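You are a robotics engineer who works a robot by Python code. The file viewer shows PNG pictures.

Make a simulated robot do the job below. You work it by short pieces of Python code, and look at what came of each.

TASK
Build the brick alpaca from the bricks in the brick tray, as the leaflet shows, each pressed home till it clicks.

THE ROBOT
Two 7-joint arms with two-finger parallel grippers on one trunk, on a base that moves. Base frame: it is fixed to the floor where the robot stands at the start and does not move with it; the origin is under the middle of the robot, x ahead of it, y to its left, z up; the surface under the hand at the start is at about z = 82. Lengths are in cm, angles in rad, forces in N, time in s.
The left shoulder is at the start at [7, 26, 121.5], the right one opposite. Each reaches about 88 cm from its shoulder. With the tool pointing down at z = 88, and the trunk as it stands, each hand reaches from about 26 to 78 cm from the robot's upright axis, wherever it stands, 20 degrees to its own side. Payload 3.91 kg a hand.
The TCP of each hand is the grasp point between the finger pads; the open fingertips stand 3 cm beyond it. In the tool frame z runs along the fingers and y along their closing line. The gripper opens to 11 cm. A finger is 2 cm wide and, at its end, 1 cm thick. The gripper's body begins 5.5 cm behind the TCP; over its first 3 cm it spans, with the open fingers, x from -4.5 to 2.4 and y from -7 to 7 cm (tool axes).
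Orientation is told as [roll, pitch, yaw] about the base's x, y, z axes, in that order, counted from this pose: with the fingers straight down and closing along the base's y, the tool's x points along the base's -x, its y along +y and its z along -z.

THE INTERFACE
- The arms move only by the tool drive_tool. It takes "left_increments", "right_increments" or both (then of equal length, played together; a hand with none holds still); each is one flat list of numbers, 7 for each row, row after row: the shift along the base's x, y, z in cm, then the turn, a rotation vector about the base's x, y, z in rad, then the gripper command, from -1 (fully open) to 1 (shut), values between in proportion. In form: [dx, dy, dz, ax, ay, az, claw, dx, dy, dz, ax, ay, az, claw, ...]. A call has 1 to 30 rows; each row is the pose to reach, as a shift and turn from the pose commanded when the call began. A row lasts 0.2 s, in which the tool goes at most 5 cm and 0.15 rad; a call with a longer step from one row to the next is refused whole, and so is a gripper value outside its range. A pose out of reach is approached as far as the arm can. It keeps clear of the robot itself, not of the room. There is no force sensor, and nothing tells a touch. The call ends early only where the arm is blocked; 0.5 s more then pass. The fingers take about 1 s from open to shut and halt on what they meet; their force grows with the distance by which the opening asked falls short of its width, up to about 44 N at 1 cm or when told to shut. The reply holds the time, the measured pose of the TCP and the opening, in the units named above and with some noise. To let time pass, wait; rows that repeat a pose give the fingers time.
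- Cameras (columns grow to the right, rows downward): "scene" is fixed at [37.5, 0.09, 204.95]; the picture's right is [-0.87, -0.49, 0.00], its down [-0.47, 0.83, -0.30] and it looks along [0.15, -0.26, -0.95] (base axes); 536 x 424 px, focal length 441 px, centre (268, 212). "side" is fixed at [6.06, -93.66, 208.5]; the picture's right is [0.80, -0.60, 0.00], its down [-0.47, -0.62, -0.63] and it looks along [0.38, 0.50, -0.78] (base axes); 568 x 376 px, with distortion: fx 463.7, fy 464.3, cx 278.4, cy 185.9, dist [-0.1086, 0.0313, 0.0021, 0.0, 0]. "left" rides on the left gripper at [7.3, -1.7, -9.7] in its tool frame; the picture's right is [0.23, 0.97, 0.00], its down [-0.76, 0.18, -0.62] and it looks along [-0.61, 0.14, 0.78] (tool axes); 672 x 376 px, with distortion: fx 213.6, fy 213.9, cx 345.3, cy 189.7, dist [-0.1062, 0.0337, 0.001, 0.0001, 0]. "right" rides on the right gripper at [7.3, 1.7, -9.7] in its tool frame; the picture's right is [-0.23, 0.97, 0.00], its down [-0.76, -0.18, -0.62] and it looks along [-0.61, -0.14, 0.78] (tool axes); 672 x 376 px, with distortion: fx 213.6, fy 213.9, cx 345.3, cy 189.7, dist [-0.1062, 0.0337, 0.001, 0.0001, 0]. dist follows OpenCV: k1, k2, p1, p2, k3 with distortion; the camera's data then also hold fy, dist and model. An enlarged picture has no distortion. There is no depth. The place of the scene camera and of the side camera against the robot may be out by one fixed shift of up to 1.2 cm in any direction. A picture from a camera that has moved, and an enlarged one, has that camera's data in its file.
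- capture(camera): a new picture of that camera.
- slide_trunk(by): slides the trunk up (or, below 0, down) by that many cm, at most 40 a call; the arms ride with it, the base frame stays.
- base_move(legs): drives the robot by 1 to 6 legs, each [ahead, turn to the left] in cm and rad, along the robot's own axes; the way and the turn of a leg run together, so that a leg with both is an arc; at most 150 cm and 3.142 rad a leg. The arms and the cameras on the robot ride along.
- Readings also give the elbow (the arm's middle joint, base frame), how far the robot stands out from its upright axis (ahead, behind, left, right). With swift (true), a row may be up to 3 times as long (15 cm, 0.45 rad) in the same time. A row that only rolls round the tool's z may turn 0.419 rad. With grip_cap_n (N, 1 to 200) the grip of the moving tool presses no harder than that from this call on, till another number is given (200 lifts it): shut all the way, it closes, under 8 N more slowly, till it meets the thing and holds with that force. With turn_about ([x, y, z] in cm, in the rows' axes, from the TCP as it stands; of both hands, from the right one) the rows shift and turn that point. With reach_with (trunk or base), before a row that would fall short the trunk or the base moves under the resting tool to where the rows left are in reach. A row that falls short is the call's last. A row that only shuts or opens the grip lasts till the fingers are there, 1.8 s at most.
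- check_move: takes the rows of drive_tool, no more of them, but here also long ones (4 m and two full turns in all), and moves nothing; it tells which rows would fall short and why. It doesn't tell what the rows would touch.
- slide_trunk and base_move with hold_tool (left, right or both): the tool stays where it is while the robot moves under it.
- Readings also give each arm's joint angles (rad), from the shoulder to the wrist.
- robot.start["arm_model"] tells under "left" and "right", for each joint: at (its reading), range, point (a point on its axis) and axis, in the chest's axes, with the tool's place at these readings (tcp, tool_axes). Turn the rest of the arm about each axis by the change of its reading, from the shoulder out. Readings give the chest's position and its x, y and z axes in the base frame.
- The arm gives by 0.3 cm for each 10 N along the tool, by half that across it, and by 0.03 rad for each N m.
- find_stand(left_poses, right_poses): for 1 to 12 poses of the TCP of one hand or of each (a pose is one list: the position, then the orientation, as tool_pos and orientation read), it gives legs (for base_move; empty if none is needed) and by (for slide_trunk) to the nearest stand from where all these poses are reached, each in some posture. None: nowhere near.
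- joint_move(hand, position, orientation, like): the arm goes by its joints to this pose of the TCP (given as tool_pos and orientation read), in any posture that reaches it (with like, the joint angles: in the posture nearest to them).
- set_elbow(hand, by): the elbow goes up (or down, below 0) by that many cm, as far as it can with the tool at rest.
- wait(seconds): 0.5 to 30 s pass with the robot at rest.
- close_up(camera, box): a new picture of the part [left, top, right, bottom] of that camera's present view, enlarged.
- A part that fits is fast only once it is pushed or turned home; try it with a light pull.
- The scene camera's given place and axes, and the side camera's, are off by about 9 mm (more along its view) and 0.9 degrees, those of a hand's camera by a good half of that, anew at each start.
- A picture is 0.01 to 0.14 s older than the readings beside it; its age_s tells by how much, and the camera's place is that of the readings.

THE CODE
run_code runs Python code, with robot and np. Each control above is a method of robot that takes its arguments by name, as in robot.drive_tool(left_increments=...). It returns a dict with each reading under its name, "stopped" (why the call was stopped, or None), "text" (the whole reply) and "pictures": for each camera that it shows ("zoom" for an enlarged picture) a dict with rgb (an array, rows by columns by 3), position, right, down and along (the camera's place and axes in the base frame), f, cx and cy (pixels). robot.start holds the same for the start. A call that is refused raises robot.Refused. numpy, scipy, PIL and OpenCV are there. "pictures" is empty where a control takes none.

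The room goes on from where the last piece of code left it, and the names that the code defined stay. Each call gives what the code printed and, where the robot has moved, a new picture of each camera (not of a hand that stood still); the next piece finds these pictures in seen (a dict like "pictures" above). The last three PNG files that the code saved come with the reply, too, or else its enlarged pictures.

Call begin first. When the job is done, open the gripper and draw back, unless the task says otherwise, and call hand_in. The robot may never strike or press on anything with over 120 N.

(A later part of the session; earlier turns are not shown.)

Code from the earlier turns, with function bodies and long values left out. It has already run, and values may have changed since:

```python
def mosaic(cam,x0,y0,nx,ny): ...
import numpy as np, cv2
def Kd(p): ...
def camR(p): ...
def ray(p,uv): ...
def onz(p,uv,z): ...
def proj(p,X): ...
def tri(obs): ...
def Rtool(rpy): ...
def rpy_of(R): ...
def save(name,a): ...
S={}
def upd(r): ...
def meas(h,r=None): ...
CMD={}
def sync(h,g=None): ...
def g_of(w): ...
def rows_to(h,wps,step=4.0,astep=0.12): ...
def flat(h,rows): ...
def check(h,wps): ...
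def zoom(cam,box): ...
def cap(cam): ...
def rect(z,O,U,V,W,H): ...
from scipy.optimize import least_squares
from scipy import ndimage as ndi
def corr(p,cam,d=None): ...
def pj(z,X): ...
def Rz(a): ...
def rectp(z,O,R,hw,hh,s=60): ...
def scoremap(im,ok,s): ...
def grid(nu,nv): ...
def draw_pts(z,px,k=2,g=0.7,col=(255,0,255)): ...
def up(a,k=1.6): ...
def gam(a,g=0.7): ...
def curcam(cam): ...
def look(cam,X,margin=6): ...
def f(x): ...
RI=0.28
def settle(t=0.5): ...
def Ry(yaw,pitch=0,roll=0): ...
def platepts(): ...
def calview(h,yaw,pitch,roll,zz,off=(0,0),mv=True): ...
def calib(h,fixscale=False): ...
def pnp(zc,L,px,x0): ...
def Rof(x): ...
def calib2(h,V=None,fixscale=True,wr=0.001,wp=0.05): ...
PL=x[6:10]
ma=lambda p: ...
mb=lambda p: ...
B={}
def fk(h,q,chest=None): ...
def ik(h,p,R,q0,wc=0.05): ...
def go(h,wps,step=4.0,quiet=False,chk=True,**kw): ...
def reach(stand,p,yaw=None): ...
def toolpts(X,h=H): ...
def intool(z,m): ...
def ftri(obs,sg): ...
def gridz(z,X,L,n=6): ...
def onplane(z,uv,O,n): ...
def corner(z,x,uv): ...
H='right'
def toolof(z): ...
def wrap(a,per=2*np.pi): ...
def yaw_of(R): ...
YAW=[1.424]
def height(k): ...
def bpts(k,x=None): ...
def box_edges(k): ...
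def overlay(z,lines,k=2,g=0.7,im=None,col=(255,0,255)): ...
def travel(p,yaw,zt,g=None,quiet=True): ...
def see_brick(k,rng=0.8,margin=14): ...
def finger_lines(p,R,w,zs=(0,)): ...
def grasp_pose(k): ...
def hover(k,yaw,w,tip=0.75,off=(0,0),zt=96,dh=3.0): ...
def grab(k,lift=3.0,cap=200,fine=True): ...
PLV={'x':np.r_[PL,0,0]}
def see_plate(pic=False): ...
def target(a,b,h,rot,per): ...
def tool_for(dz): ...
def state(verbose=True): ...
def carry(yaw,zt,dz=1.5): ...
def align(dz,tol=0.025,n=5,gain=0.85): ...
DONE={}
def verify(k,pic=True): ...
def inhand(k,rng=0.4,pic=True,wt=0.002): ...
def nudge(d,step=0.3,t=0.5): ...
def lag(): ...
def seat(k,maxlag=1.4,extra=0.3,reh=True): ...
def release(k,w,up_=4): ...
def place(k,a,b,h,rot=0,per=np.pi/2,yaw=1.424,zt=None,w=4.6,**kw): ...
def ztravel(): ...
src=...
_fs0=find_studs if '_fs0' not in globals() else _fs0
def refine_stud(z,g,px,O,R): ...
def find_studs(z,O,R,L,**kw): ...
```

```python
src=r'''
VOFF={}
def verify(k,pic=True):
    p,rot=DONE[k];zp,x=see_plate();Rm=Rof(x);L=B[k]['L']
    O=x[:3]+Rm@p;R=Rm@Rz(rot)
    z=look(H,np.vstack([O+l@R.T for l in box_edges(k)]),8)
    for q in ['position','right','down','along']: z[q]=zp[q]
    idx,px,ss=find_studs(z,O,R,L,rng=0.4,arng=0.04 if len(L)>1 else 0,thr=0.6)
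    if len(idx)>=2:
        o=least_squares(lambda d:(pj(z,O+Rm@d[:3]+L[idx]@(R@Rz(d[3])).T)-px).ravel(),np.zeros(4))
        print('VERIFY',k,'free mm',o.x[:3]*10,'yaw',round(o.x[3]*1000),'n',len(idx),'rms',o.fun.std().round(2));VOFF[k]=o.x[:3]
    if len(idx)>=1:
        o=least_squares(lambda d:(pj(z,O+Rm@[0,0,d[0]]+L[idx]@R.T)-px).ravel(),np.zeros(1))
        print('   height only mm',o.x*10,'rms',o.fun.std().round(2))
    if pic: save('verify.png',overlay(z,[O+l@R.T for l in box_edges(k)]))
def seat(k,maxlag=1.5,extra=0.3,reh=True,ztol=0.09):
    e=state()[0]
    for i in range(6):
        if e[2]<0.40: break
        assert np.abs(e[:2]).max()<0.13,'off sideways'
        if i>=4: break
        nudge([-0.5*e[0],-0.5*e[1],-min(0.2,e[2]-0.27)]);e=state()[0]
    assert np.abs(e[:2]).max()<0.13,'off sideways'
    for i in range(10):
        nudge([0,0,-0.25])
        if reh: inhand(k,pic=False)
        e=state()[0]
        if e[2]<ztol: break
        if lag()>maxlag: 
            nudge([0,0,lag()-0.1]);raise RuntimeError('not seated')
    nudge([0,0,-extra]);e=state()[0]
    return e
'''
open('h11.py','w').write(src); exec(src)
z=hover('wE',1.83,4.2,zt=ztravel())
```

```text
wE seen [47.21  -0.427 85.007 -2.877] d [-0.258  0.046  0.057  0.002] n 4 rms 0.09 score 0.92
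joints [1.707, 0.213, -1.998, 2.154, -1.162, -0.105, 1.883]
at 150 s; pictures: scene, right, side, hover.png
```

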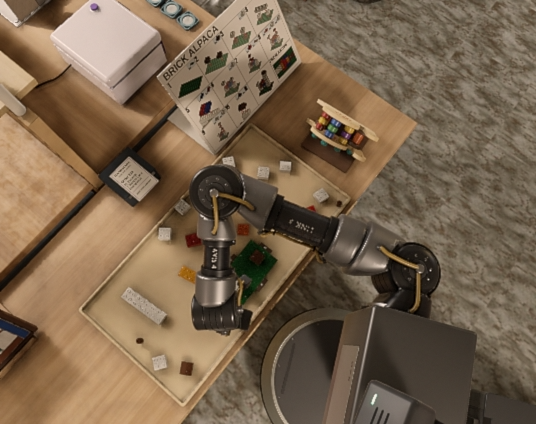

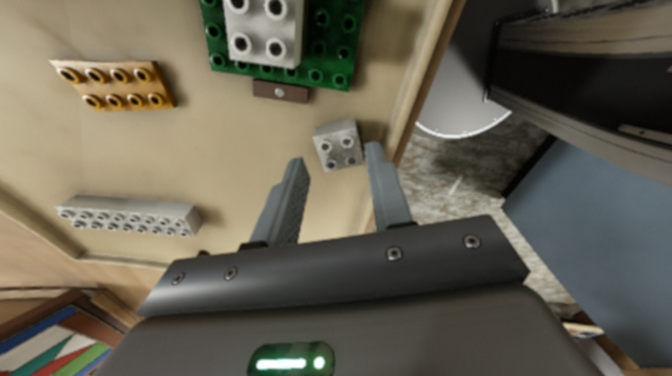

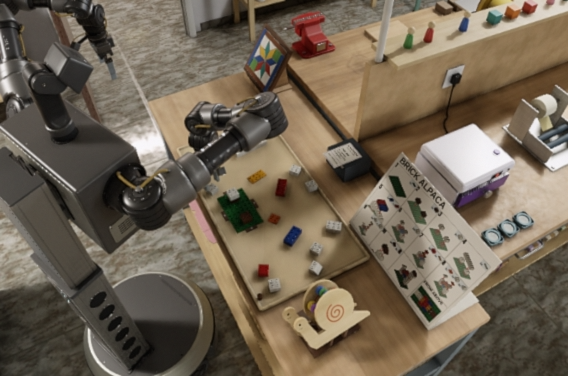

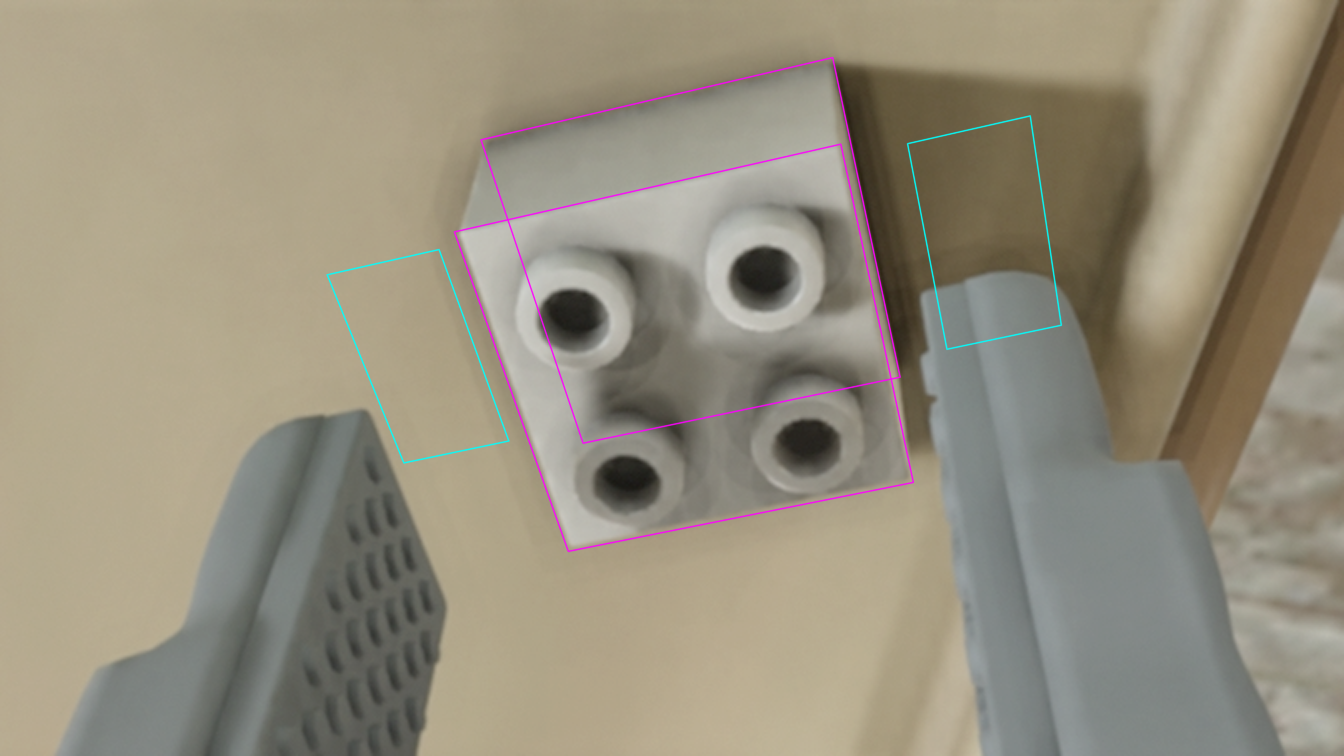

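```python
grab('wE',lift=4)
place('wE',-4.8,0,3.84,yaw=4.566)
print(S['r']['right_joint angles'])
```

```text
wE seen [47.286 -0.278 84.969 -2.879] d [ 0.076  0.148 -0.038 -0.002] n 4 rms 0.26 score 0.83
 grasp err [ 0.133 -0.112 -0.022] 0.002
wE seen [47.295 -0.432 84.965 -2.881] d [ 0.01  -0.153 -0.004 -0.001] n 4 rms 0.46 score 0.83
 before grip t [-0.001  0.071  1.16 ]
 inhand t [-0.05   0.005  1.191] up [ 0.003 -0.003] yaw 0.006 n 4 rms 0.46 sc 0.87 w 3.08
 inhand t [-0.034  0.024  1.179] up [ 0.002 -0.001] yaw 0.004 n 4 rms 0.2 sc 0.86 w 3.02
 brick-target mm [-1.807  0.532 14.315] yaw -1 tooltilt [-5.  1.] | n 30 rms 0.20 | read-cmd mm [ 0.207 -0.802 -0.205]
 brick-target mm [-0.24   0.219  6.482] yaw -1 tooltilt [-9. -1.] | n 25 rms 0.14 | read-cmd mm [-0.399 -2.019 -0.351]
 brick-target mm [-0.109  0.333  6.577] yaw -0 tooltilt [-6.  2.] | n 28 rms 0.20 | read-cmd mm [-0.399 -2.019 -0.351]
 brick-target mm [-0.168  0.052  5.175] yaw -0 tooltilt [-9.  1.] | n 26 rms 0.14 | read-cmd mm [ 0.51  -1.38   0.307]
 brick-target mm [-0.478  0.352  3.433] yaw -2 tooltilt [-8.  2.] | n 26 rms 0.16 | read-cmd mm [-0.356 -0.273  0.563]
 inhand t [-0.036  0.024  1.183] up [ 0.002 -0.001] yaw 0.004 n 4 rms 0.21 sc 0.86 w 3.02
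 brick-target mm [-0.416  0.351  2.915] yaw -2 tooltilt [-6.  2.] | n 28 rms 0.19 | read-cmd mm [-0.369 -0.185  2.631]
 inhand t [-0.036  0.024  1.181] up [ 0.002 -0.001] yaw 0.004 n 4 rms 0.25 sc 0.86 w 3.02
 brick-target mm [-0.527  0.377  1.047] yaw -1 tooltilt [-9.  4.] | n 26 rms 0.14 | read-cmd mm [ 0.057 -1.124  3.13 ]
 inhand t [-0.034  0.025  1.18 ] up [ 0.002 -0.001] yaw 0.004 n 4 rms 0.2 sc 0.85 w 3.02
 brick-target mm [-0.319  0.283  0.021] yaw -2 tooltilt [-5.  2.] | n 27 rms 0.19 | read-cmd mm [-0.855 -0.473  4.354]
 brick-target mm [-0.441  0.368  0.026] yaw -2 tooltilt [-9.  4.] | n 24 rms 0.14 | read-cmd mm [-0.824 -0.377  7.253]
VERIFY wE free mm [-0.247  0.247  0.067] yaw -3 n 4 rms 0.07
   height only mm [0.65] rms 0.59
[1.782, 0.752, -2.019, 2.4, -1.251, -0.117, -1.154]
at 174 s; pictures: scene, right, side, inhand.png, verify.png
```

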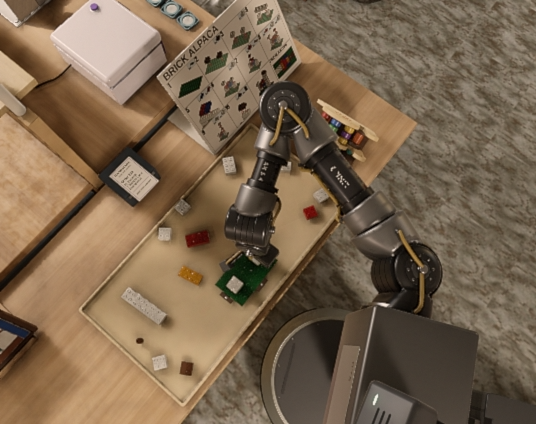

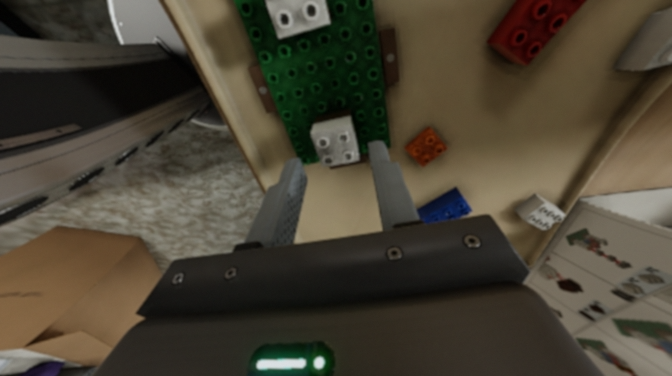

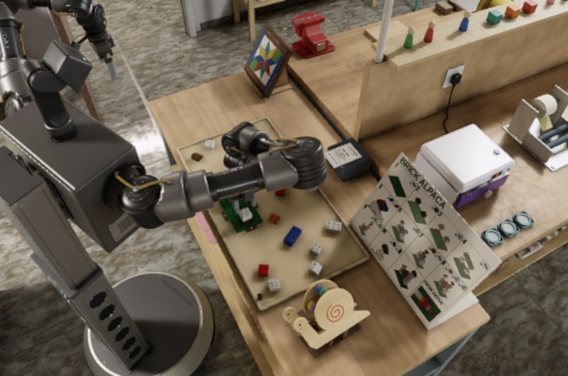

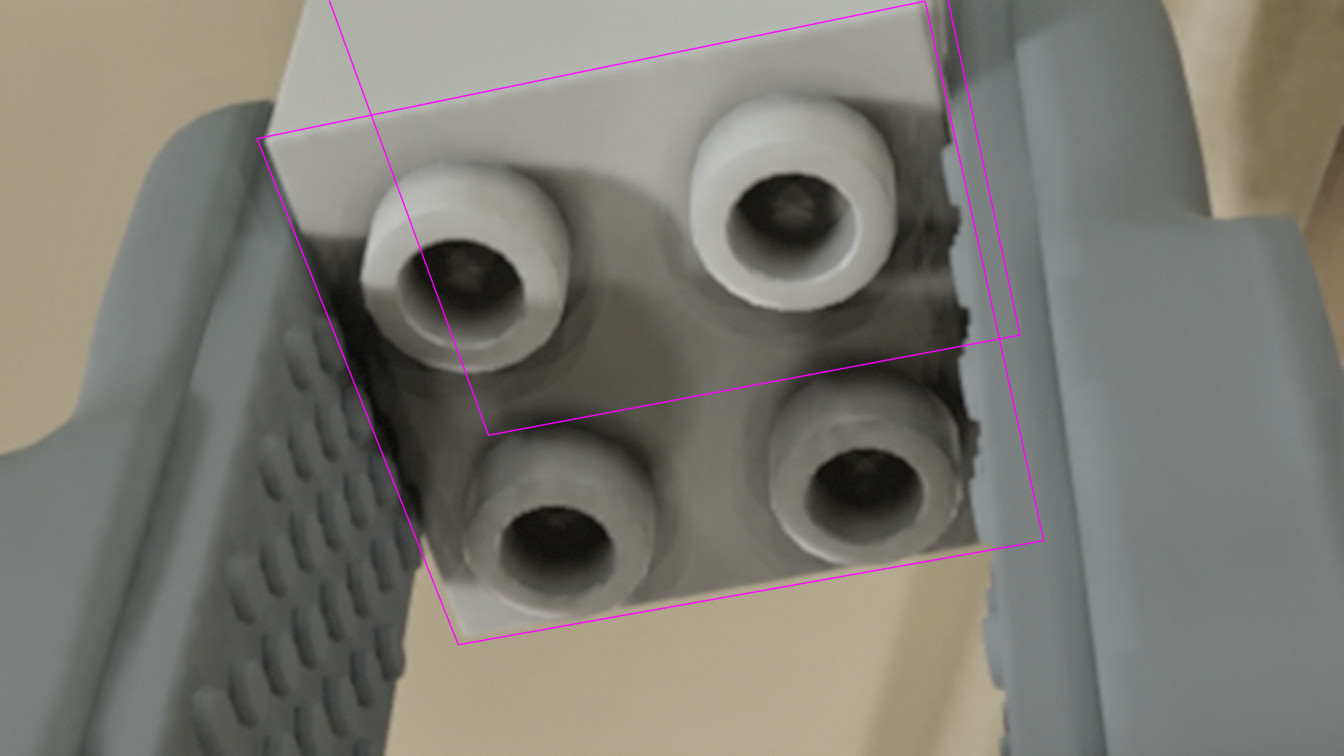

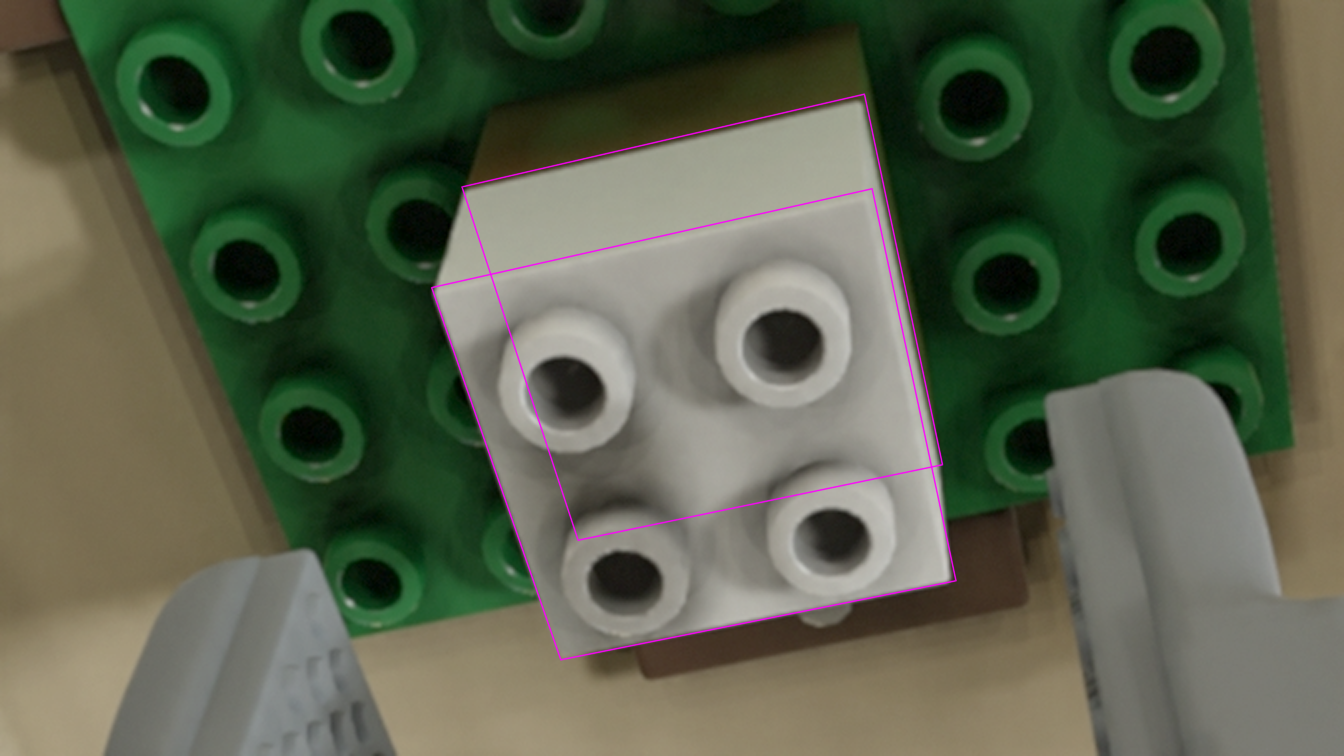

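```python
z=hover('w28',3.058,4.8,zt=ztravel())
grab('w28',lift=4)
inhand('w28',wt=0.05);
```

```text
w28 seen [69.494  8.379 85.03   3.058] d [-0.158  0.07   0.08  -0.   ] n 16 rms 0.08 score 0.85
joints [1.609, -0.037, -2.032, 0.927, -1.213, 0.304, -0.229]
w28 seen [69.499  8.511 84.956  3.058] d [ 0.005  0.132 -0.074 -0.001] n 14 rms 0.06 score 0.85
 grasp err [ 0.031  0.024 -0.054] -0.002
w28 seen [69.504  8.512 84.949  3.058] d [ 0.005  0.001 -0.006  0.   ] n 14 rms 0.07 score 0.85
 before grip t [0.005 0.008 1.21 ]
 inhand t [-0.024  0.023  1.175] up [ 0. -0.] yaw 0.003 n 14 rms 0.07 sc 0.68 w 3.04
 inhand t [-0.023  0.02   1.176] up [ 0.001 -0.003] yaw 0.003 n 14 rms 0.06 sc 0.66 w 3.04
at 185 s; pictures: scene, right, side, hover.png, inhand.png
```

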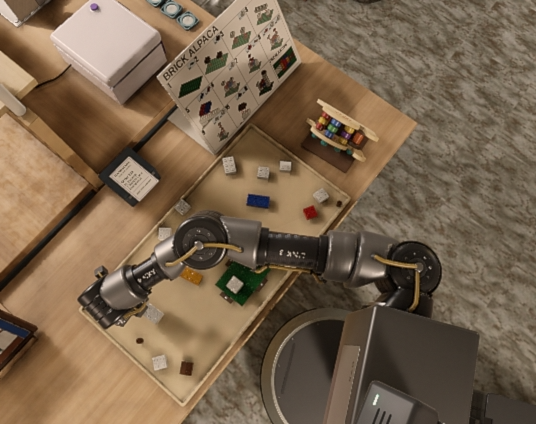

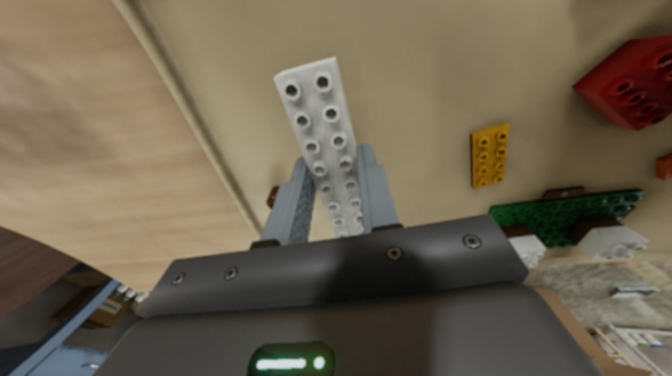

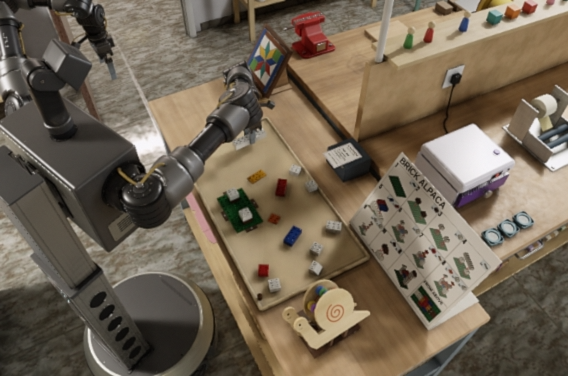

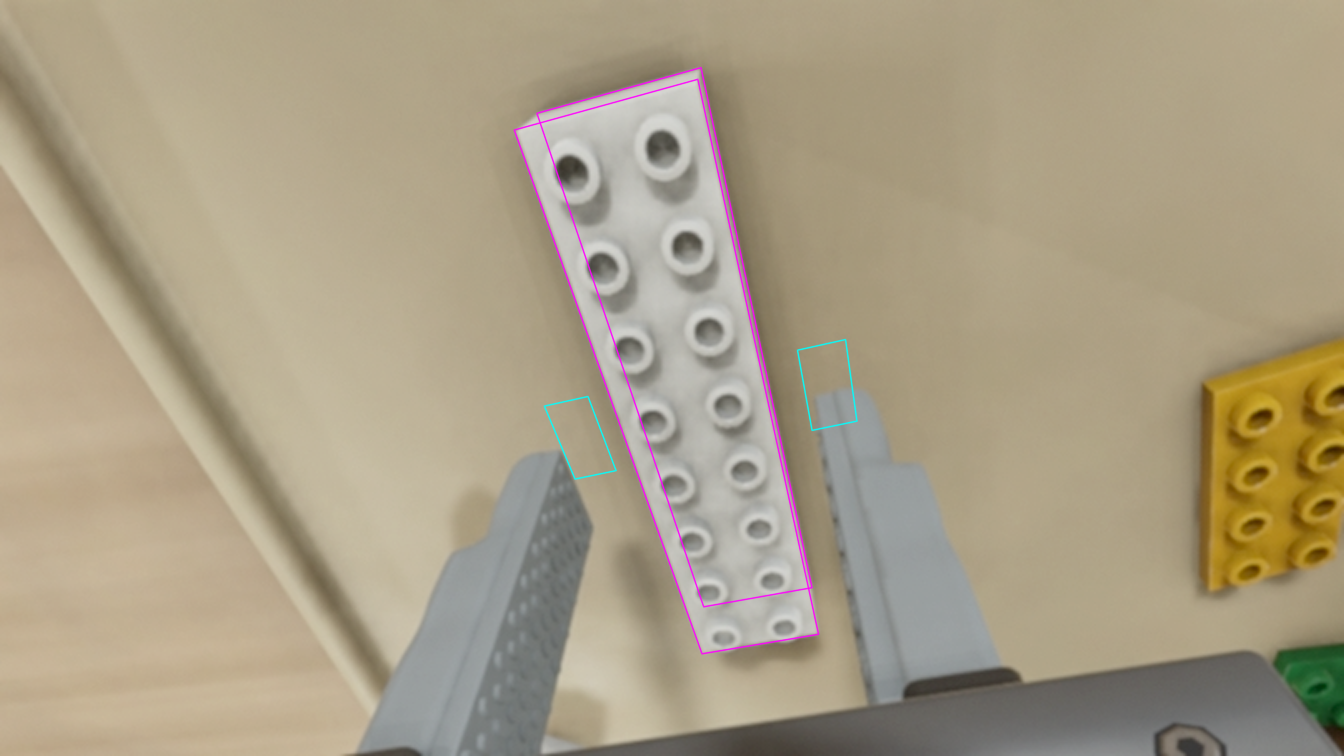

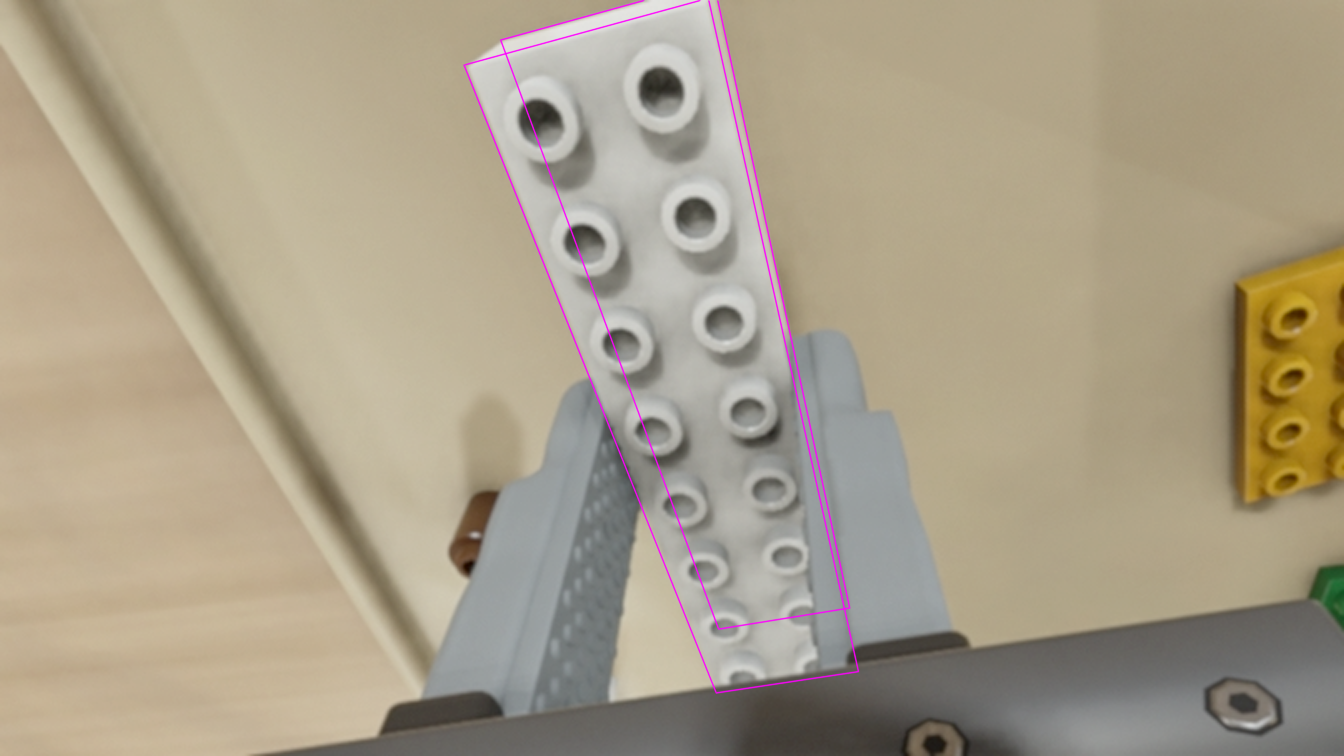

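```python
def pnp(zc,L,px,x0):
    def g(x): return np.r_[(pj(zc,x[:3]+L@Rof(x).T)-px).ravel(),x[4:6]/0.004*0.25]
    o=least_squares(g,list(x0[:4])+[0,0]);return o.x,o.fun[:-2].std()
target(0,0,5.76,0,np.pi)
carry(1.424,ztravel());inhand('w28',pic=False)
align(0.7,tol=0.04,n=4,gain=0.7);see_plate(True);print(PLV['x'])
```

```text
inhand t [-0.025  0.012  1.173] up [ 0. -0.] yaw 0.004 n 14 rms 0.16 sc 0.83 w 3.03
 brick-target mm [ 0.964 -0.256 14.82 ] yaw 2 tooltilt [6. 0.] | n 18 rms 0.14 | read-cmd mm [-0.131  1.074  0.452]
 brick-target mm [ 0.046 -0.595  6.933] yaw 2 tooltilt [ 5. -1.] | n 20 rms 0.19 | read-cmd mm [-1.653 -0.345 -0.994]
 brick-target mm [ 0.116 -0.65   6.856] yaw -7 tooltilt [ 5. -1.] | n 21 rms 0.17 | read-cmd mm [0.187 1.327 0.029]
 brick-target mm [0.497 0.422 7.367] yaw 2 tooltilt [4. 0.] | n 24 rms 0.16 | read-cmd mm [ 0.282  1.892 -0.331]
 brick-target mm [0.494 0.078 6.817] yaw 2 tooltilt [ 3. -0.] | n 22 rms 0.14 | read-cmd mm [1.123 1.746 0.507]
[ 50.406 -12.909  83.754   1.426   0.002   0.   ]
at 194 s; pictures: scene, right, side, plate.png
```

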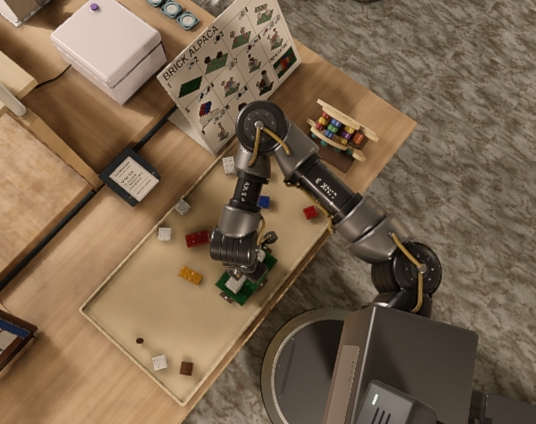

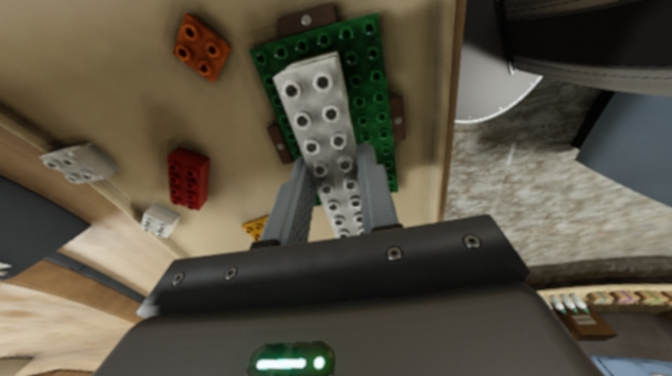

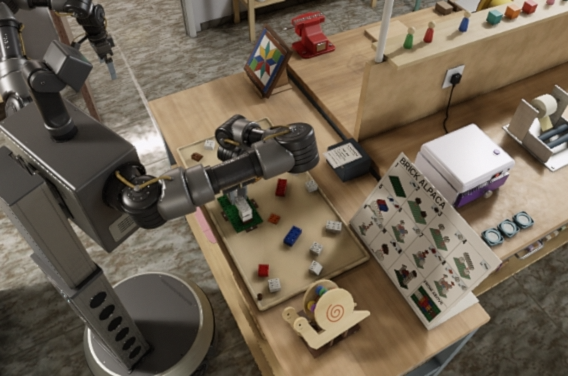

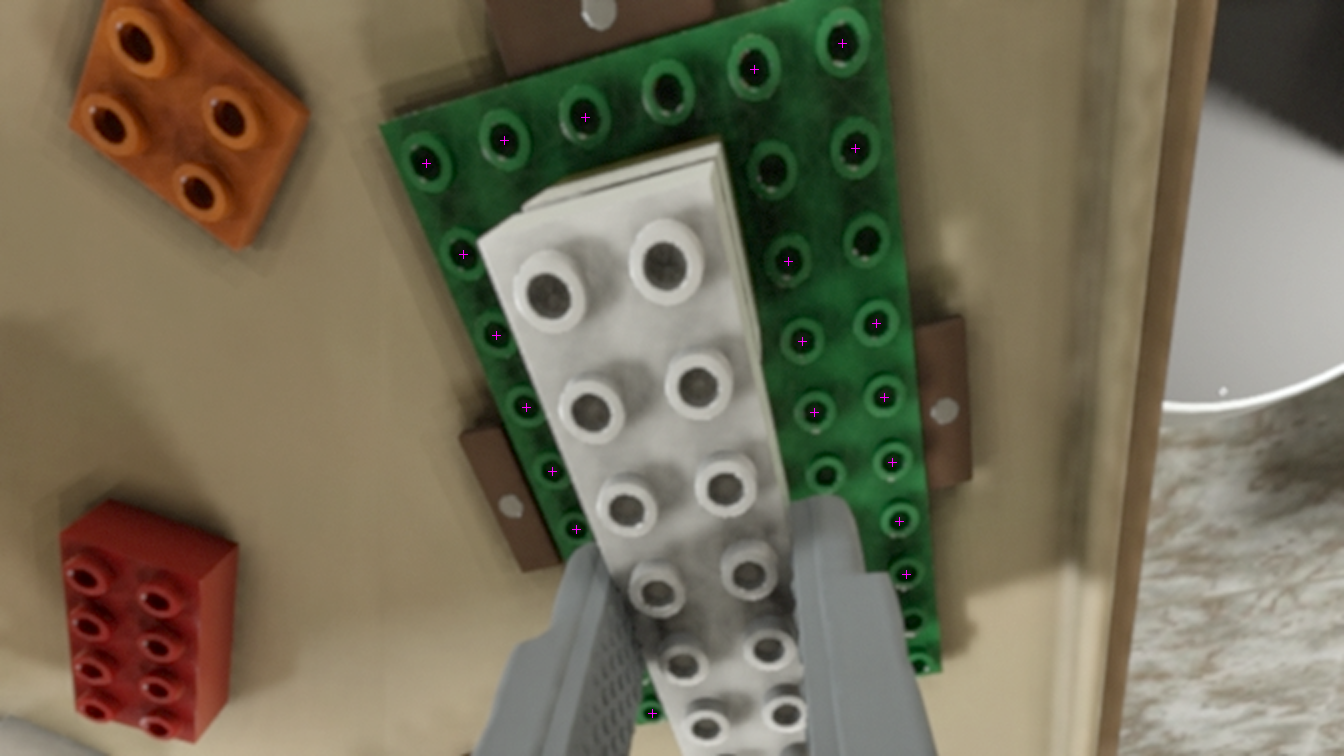

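```python
seat('w28',maxlag=1.7,extra=0.4)
inhand('w28',wt=0.05,pic=False)
release('w28',4.6)
```

```text
brick-target mm [0.548 0.023 6.752] yaw 2 tooltilt [ 4. -1.] | n 24 rms 0.19 | read-cmd mm [1.123 1.746 0.507]
 brick-target mm [-0.103 -0.662  4.644] yaw 2 tooltilt [ 3. -0.] | n 24 rms 0.20 | read-cmd mm [-0.162  1.623  0.009]
 brick-target mm [ 0.165 -0.012  3.571] yaw -1 tooltilt [2. 4.] | n 25 rms 0.18 | read-cmd mm [1.104 0.535 0.745]
 inhand t [-0.026  0.013  1.176] up [ 0.001 -0.   ] yaw 0.004 n 14 rms 0.19 sc 0.81 w 3.03
 brick-target mm [ 0.156 -0.017  3.38 ] yaw -2 tooltilt [2. 4.] | n 22 rms 0.16 | read-cmd mm [1.117 0.512 2.961]
 inhand t [-0.024  0.013  1.173] up [ 0.001 -0.   ] yaw 0.004 n 14 rms 0.18 sc 0.82 w 3.03
 brick-target mm [0.155 0.121 3.119] yaw -1 tooltilt [3. 7.] | n 24 rms 0.17 | read-cmd mm [-1.007  1.426  6.368]
 inhand t [-0.026  0.012  1.177] up [ 0.001 -0.   ] yaw 0.004 n 14 rms 0.19 sc 0.81 w 3.03
 brick-target mm [0.145 0.048 3.031] yaw -2 tooltilt [3. 8.] | n 22 rms 0.15 | read-cmd mm [-1.079  1.473  8.671]
 inhand t [-0.026  0.011  1.178] up [ 0.001 -0.   ] yaw 0.004 n 14 rms 0.18 sc 0.81 w 3.03
 brick-target mm [ 0.169 -0.011  1.489] yaw -2 tooltilt [4. 7.] | n 24 rms 0.16 | read-cmd mm [0.811 0.503 7.902]
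 inhand t [-0.021  0.013  1.173] up [ 0.001 -0.   ] yaw 0.004 n 14 rms 0.19 sc 0.81 w 3.03
 brick-target mm [0.231 0.153 0.089] yaw -2 tooltilt [4. 8.] | n 22 rms 0.14 | read-cmd mm [0.036 1.155 9.319]
 brick-target mm [0.266 0.072 0.123] yaw -1 tooltilt [4. 7.] | n 23 rms 0.18 | read-cmd mm [ 0.018  1.153 13.242]
 inhand t [-0.024  0.01   1.179] up [ 0.003 -0.004] yaw 0.004 n 14 rms 0.16 sc 0.81 w 3.03
VERIFY w28 free mm [ 0.344 -0.069 -0.121] yaw 0 n 16 rms 0.08
   height only mm [0.517] rms 0.33
at 206 s; pictures: scene, right, side, verify.png
```

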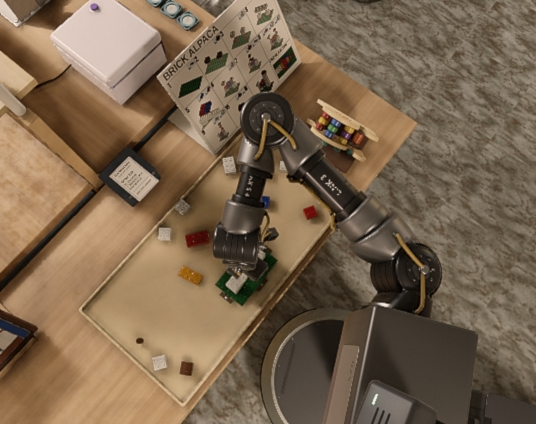

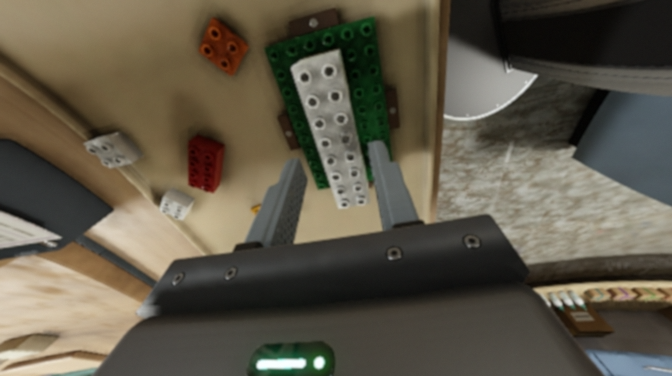

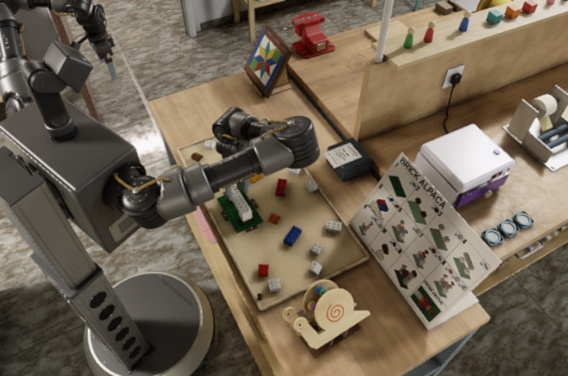

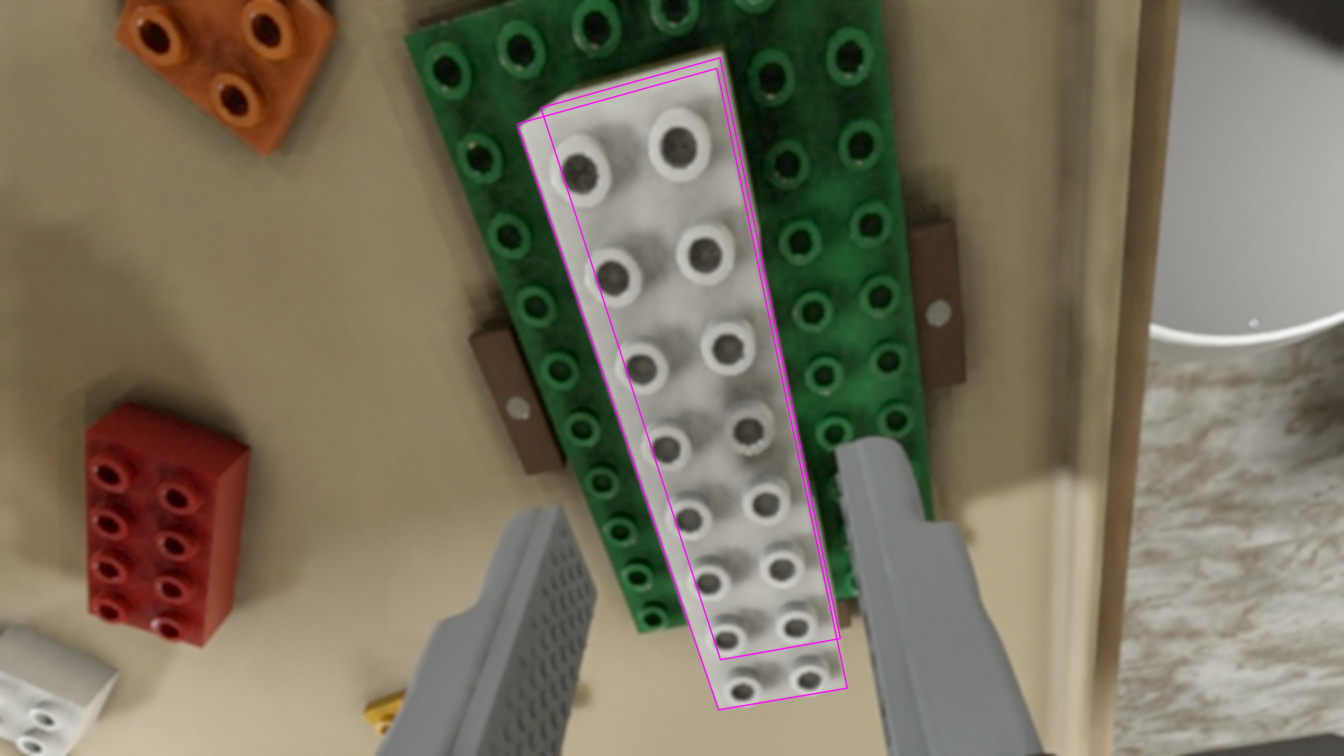

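```python
def sideview(zc,dist=21,el=0.3,yaw=2.995,off=0.3,a=0):
    C=PL[:3]+Rz(PL[3])@np.array([a,0,zc]);d=Rz(yaw)@np.array([np.cos(el),0,-np.sin(el)])
    R=Ry(yaw,-(np.pi/2-el-off));p=C-d*dist-R@np.array([7.37,2.38,-10.0])
    return p,R,C
p,R,C=sideview(3);print(p)
travel(np.r_[p[:2],ztravel()],2.995,ztravel(),g=-1)
go(H,[dict(p=p+[0,0,3],R=R),dict(p=p)]);settle()
z=look(H,C+np.array([[sa*7,0,sz*3.5] for sa in(-1,1) for sz in(-1,1)])@Rz(PL[3]).T,2)
save('side.png',up(gam(z['rgb'][::-1,::-1]),2))
```

```text
[ 58.272 -11.673  93.339]
right t 212.2 pos [ 58.2  -11.67  93.22] err [-0.072  0.003 -0.119] rerr(mrad) [-1. -1. -4.] w 11.03
at 213 s; pictures: scene, right, side, side.png
```

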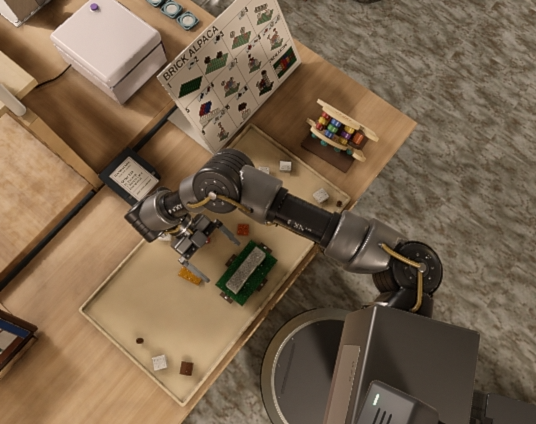

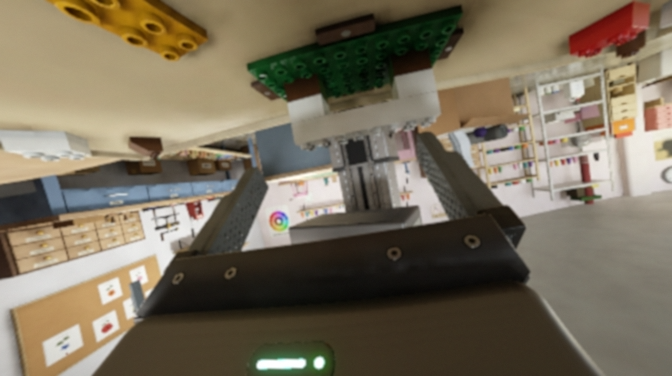

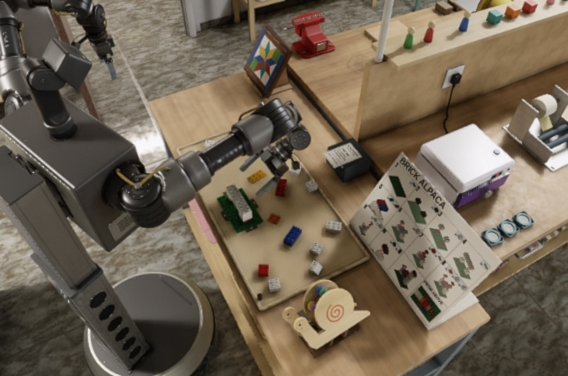

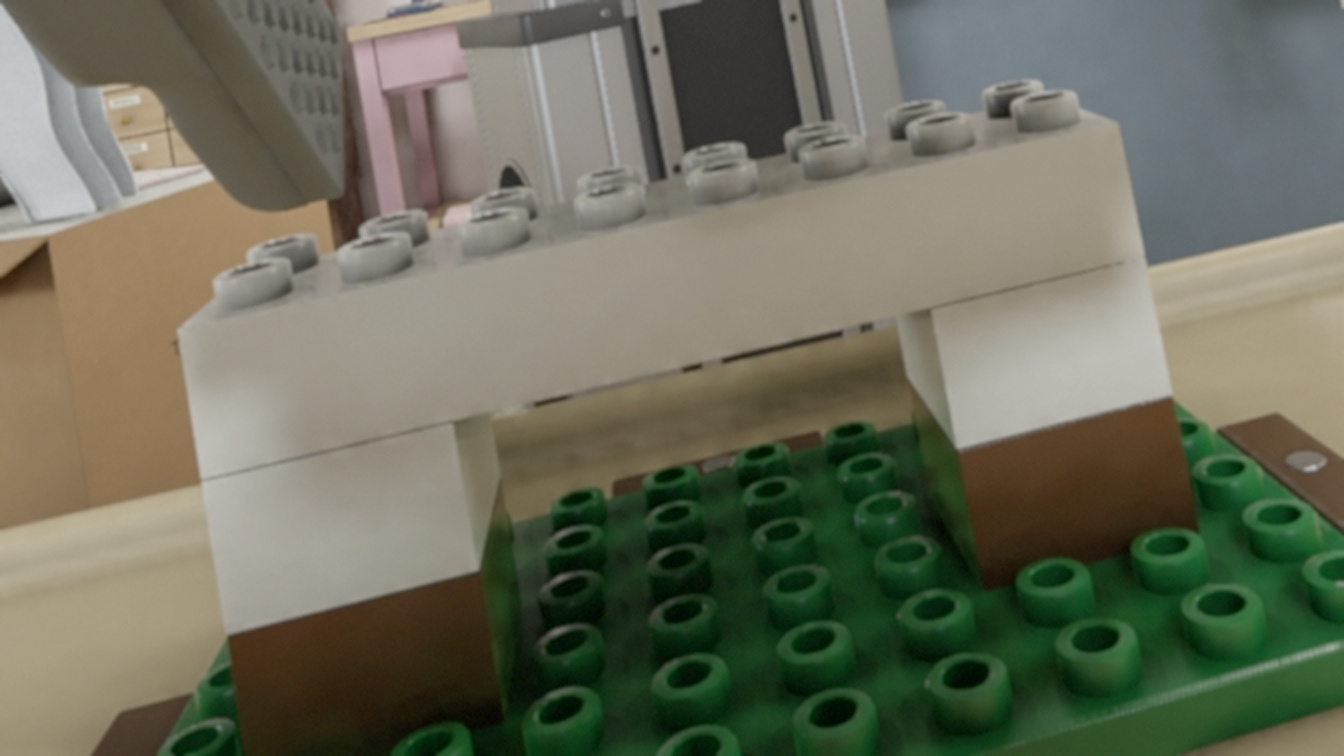

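```python
go(H,[dict(p=CMD[H]['p']+[0,0,4]),dict(p=[62,-13,97],R=Ry(2.995))],quiet=True);YAW[0]=2.995
z=hover('r24',2.333,8.0,zt=ztravel())
grab('r24',lift=4)
place('r24',1.6,0,7.68,rot=np.pi/2,per=np.pi,w=7.8)
```

```text
r24 seen [ 66.661 -14.117  85.05   -2.383] d [-0.292  0.138  0.1   -0.004] n 8 rms 0.1 score 0.95
joints [1.728, 0.571, -2.131, 1.639, -1.087, 0.105, 0.545]
r24 seen [ 66.863 -14.18   84.918  -2.381] d [ 0.202 -0.063 -0.132  0.001] n 8 rms 0.15 score 0.77
 grasp err [ 0.238 -0.158 -0.119] -0.004
r24 seen [ 66.822 -13.925  85.068  -2.381] d [-0.04   0.255  0.15   0.   ] n 8 rms 0.12 score 0.92
 before grip t [-0.048 -0.029  1.164]
 inhand t [-0.064  0.031  1.127] up [ 0.002 -0.001] yaw 0.003 n 8 rms 0.16 sc 0.93 w 6.24
 inhand t [-0.064  0.027  1.139] up [-0. -0.] yaw 0.004 n 8 rms 0.1 sc 0.91 w 6.24
 brick-target mm [ 0.569 -0.881 15.436] yaw 2 tooltilt [7. 7.] | n 21 rms 0.12 | read-cmd mm [ 0.591  2.105 -0.867]
 brick-target mm [ 0.081 -0.116  6.637] yaw 2 tooltilt [7. 7.] | n 21 rms 0.14 | read-cmd mm [ 0.572  1.109 -0.652]
 brick-target mm [ 0.046 -0.012  6.574] yaw 2 tooltilt [7. 8.] | n 17 rms 0.11 | read-cmd mm [ 0.572  1.109 -0.652]
 brick-target mm [ 0.128 -0.283  5.477] yaw 2 tooltilt [6. 8.] | n 19 rms 0.11 | read-cmd mm [ 0.912 -0.109  0.03 ]
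 brick-target mm [-0.414  0.504  3.981] yaw 2 tooltilt [5. 7.] | n 18 rms 0.14 | read-cmd mm [-0.308 -0.171  0.183]
 inhand t [-0.065  0.025  1.142] up [-0.  0.] yaw 0.005 n 8 rms 0.11 sc 0.9 w 6.24
 brick-target mm [-0.436  0.459  3.949] yaw 2 tooltilt [3. 7.] | n 20 rms 0.14 | read-cmd mm [-0.332 -0.276  2.651]
 inhand t [-0.063  0.025  1.139] up [0. 0.] yaw 0.005 n 8 rms 0.1 sc 0.9 w 6.24
 brick-target mm [-0.424  0.438  3.873] yaw 2 tooltilt [1. 7.] | n 21 rms 0.16 | read-cmd mm [1.153 0.567 5.56 ]
 inhand t [-0.063  0.025  1.139] up [-0.  0.] yaw 0.005 n 8 rms 0.12 sc 0.9 w 6.24
 brick-target mm [-0.396  0.582  3.769] yaw 2 tooltilt [-0.  9.] | n 19 rms 0.12 | read-cmd mm [1.093 0.63  8.   ]
 inhand t [-0.054  0.025  1.132] up [0.002 0.001] yaw 0.005 n 8 rms 0.13 sc 0.91 w 6.24
 brick-target mm [-0.463  0.58   3.724] yaw 1 tooltilt [-1. 10.] | n 21 rms 0.17 | read-cmd mm [ 1.055  0.629 10.324]
 inhand t [-0.048  0.025  1.126] up [0.003 0.   ] yaw 0.005 n 8 rms 0.16 sc 0.91 w 6.24
 brick-target mm [-0.604  0.584  3.897] yaw 2 tooltilt [-0. 10.] | n 20 rms 0.14 | read-cmd mm [ 1.036  0.722 12.803]
 inhand t [-0.045  0.014  1.103] up [ 0.003 -0.004] yaw 0.007 n 8 rms 0.24 sc 0.9 w 6.25
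 brick-target mm [-0.539  0.529  3.747] yaw -0 tooltilt [ 3. 13.] | n 17 rms 0.11 | read-cmd mm [-0.312  1.511 15.509]
 inhand t [-0.03   0.01   1.015] up [ 0.005 -0.005] yaw 0.008 n 8 rms 0.33 sc 0.91 w 6.23
 brick-target mm [-0.477  0.441  3.667] yaw -2 tooltilt [ 6. 16.] | n 17 rms 0.11 | read-cmd mm [-0.798  0.278 16.804]
Traceback (most recent call last):
  File "code42", line 4, in <module>
    place('r24',1.6,0,7.68,rot=np.pi/2,per=np.pi,w=7.8)
    ~~~~~^^^^^^^^^^^^^^^^^^^^^^^^^^^^^^^^^^^^^^^^^^^^^^
RuntimeError: not seated
at 240 s; pictures: scene, right, side, hover.png, inhand.png
```

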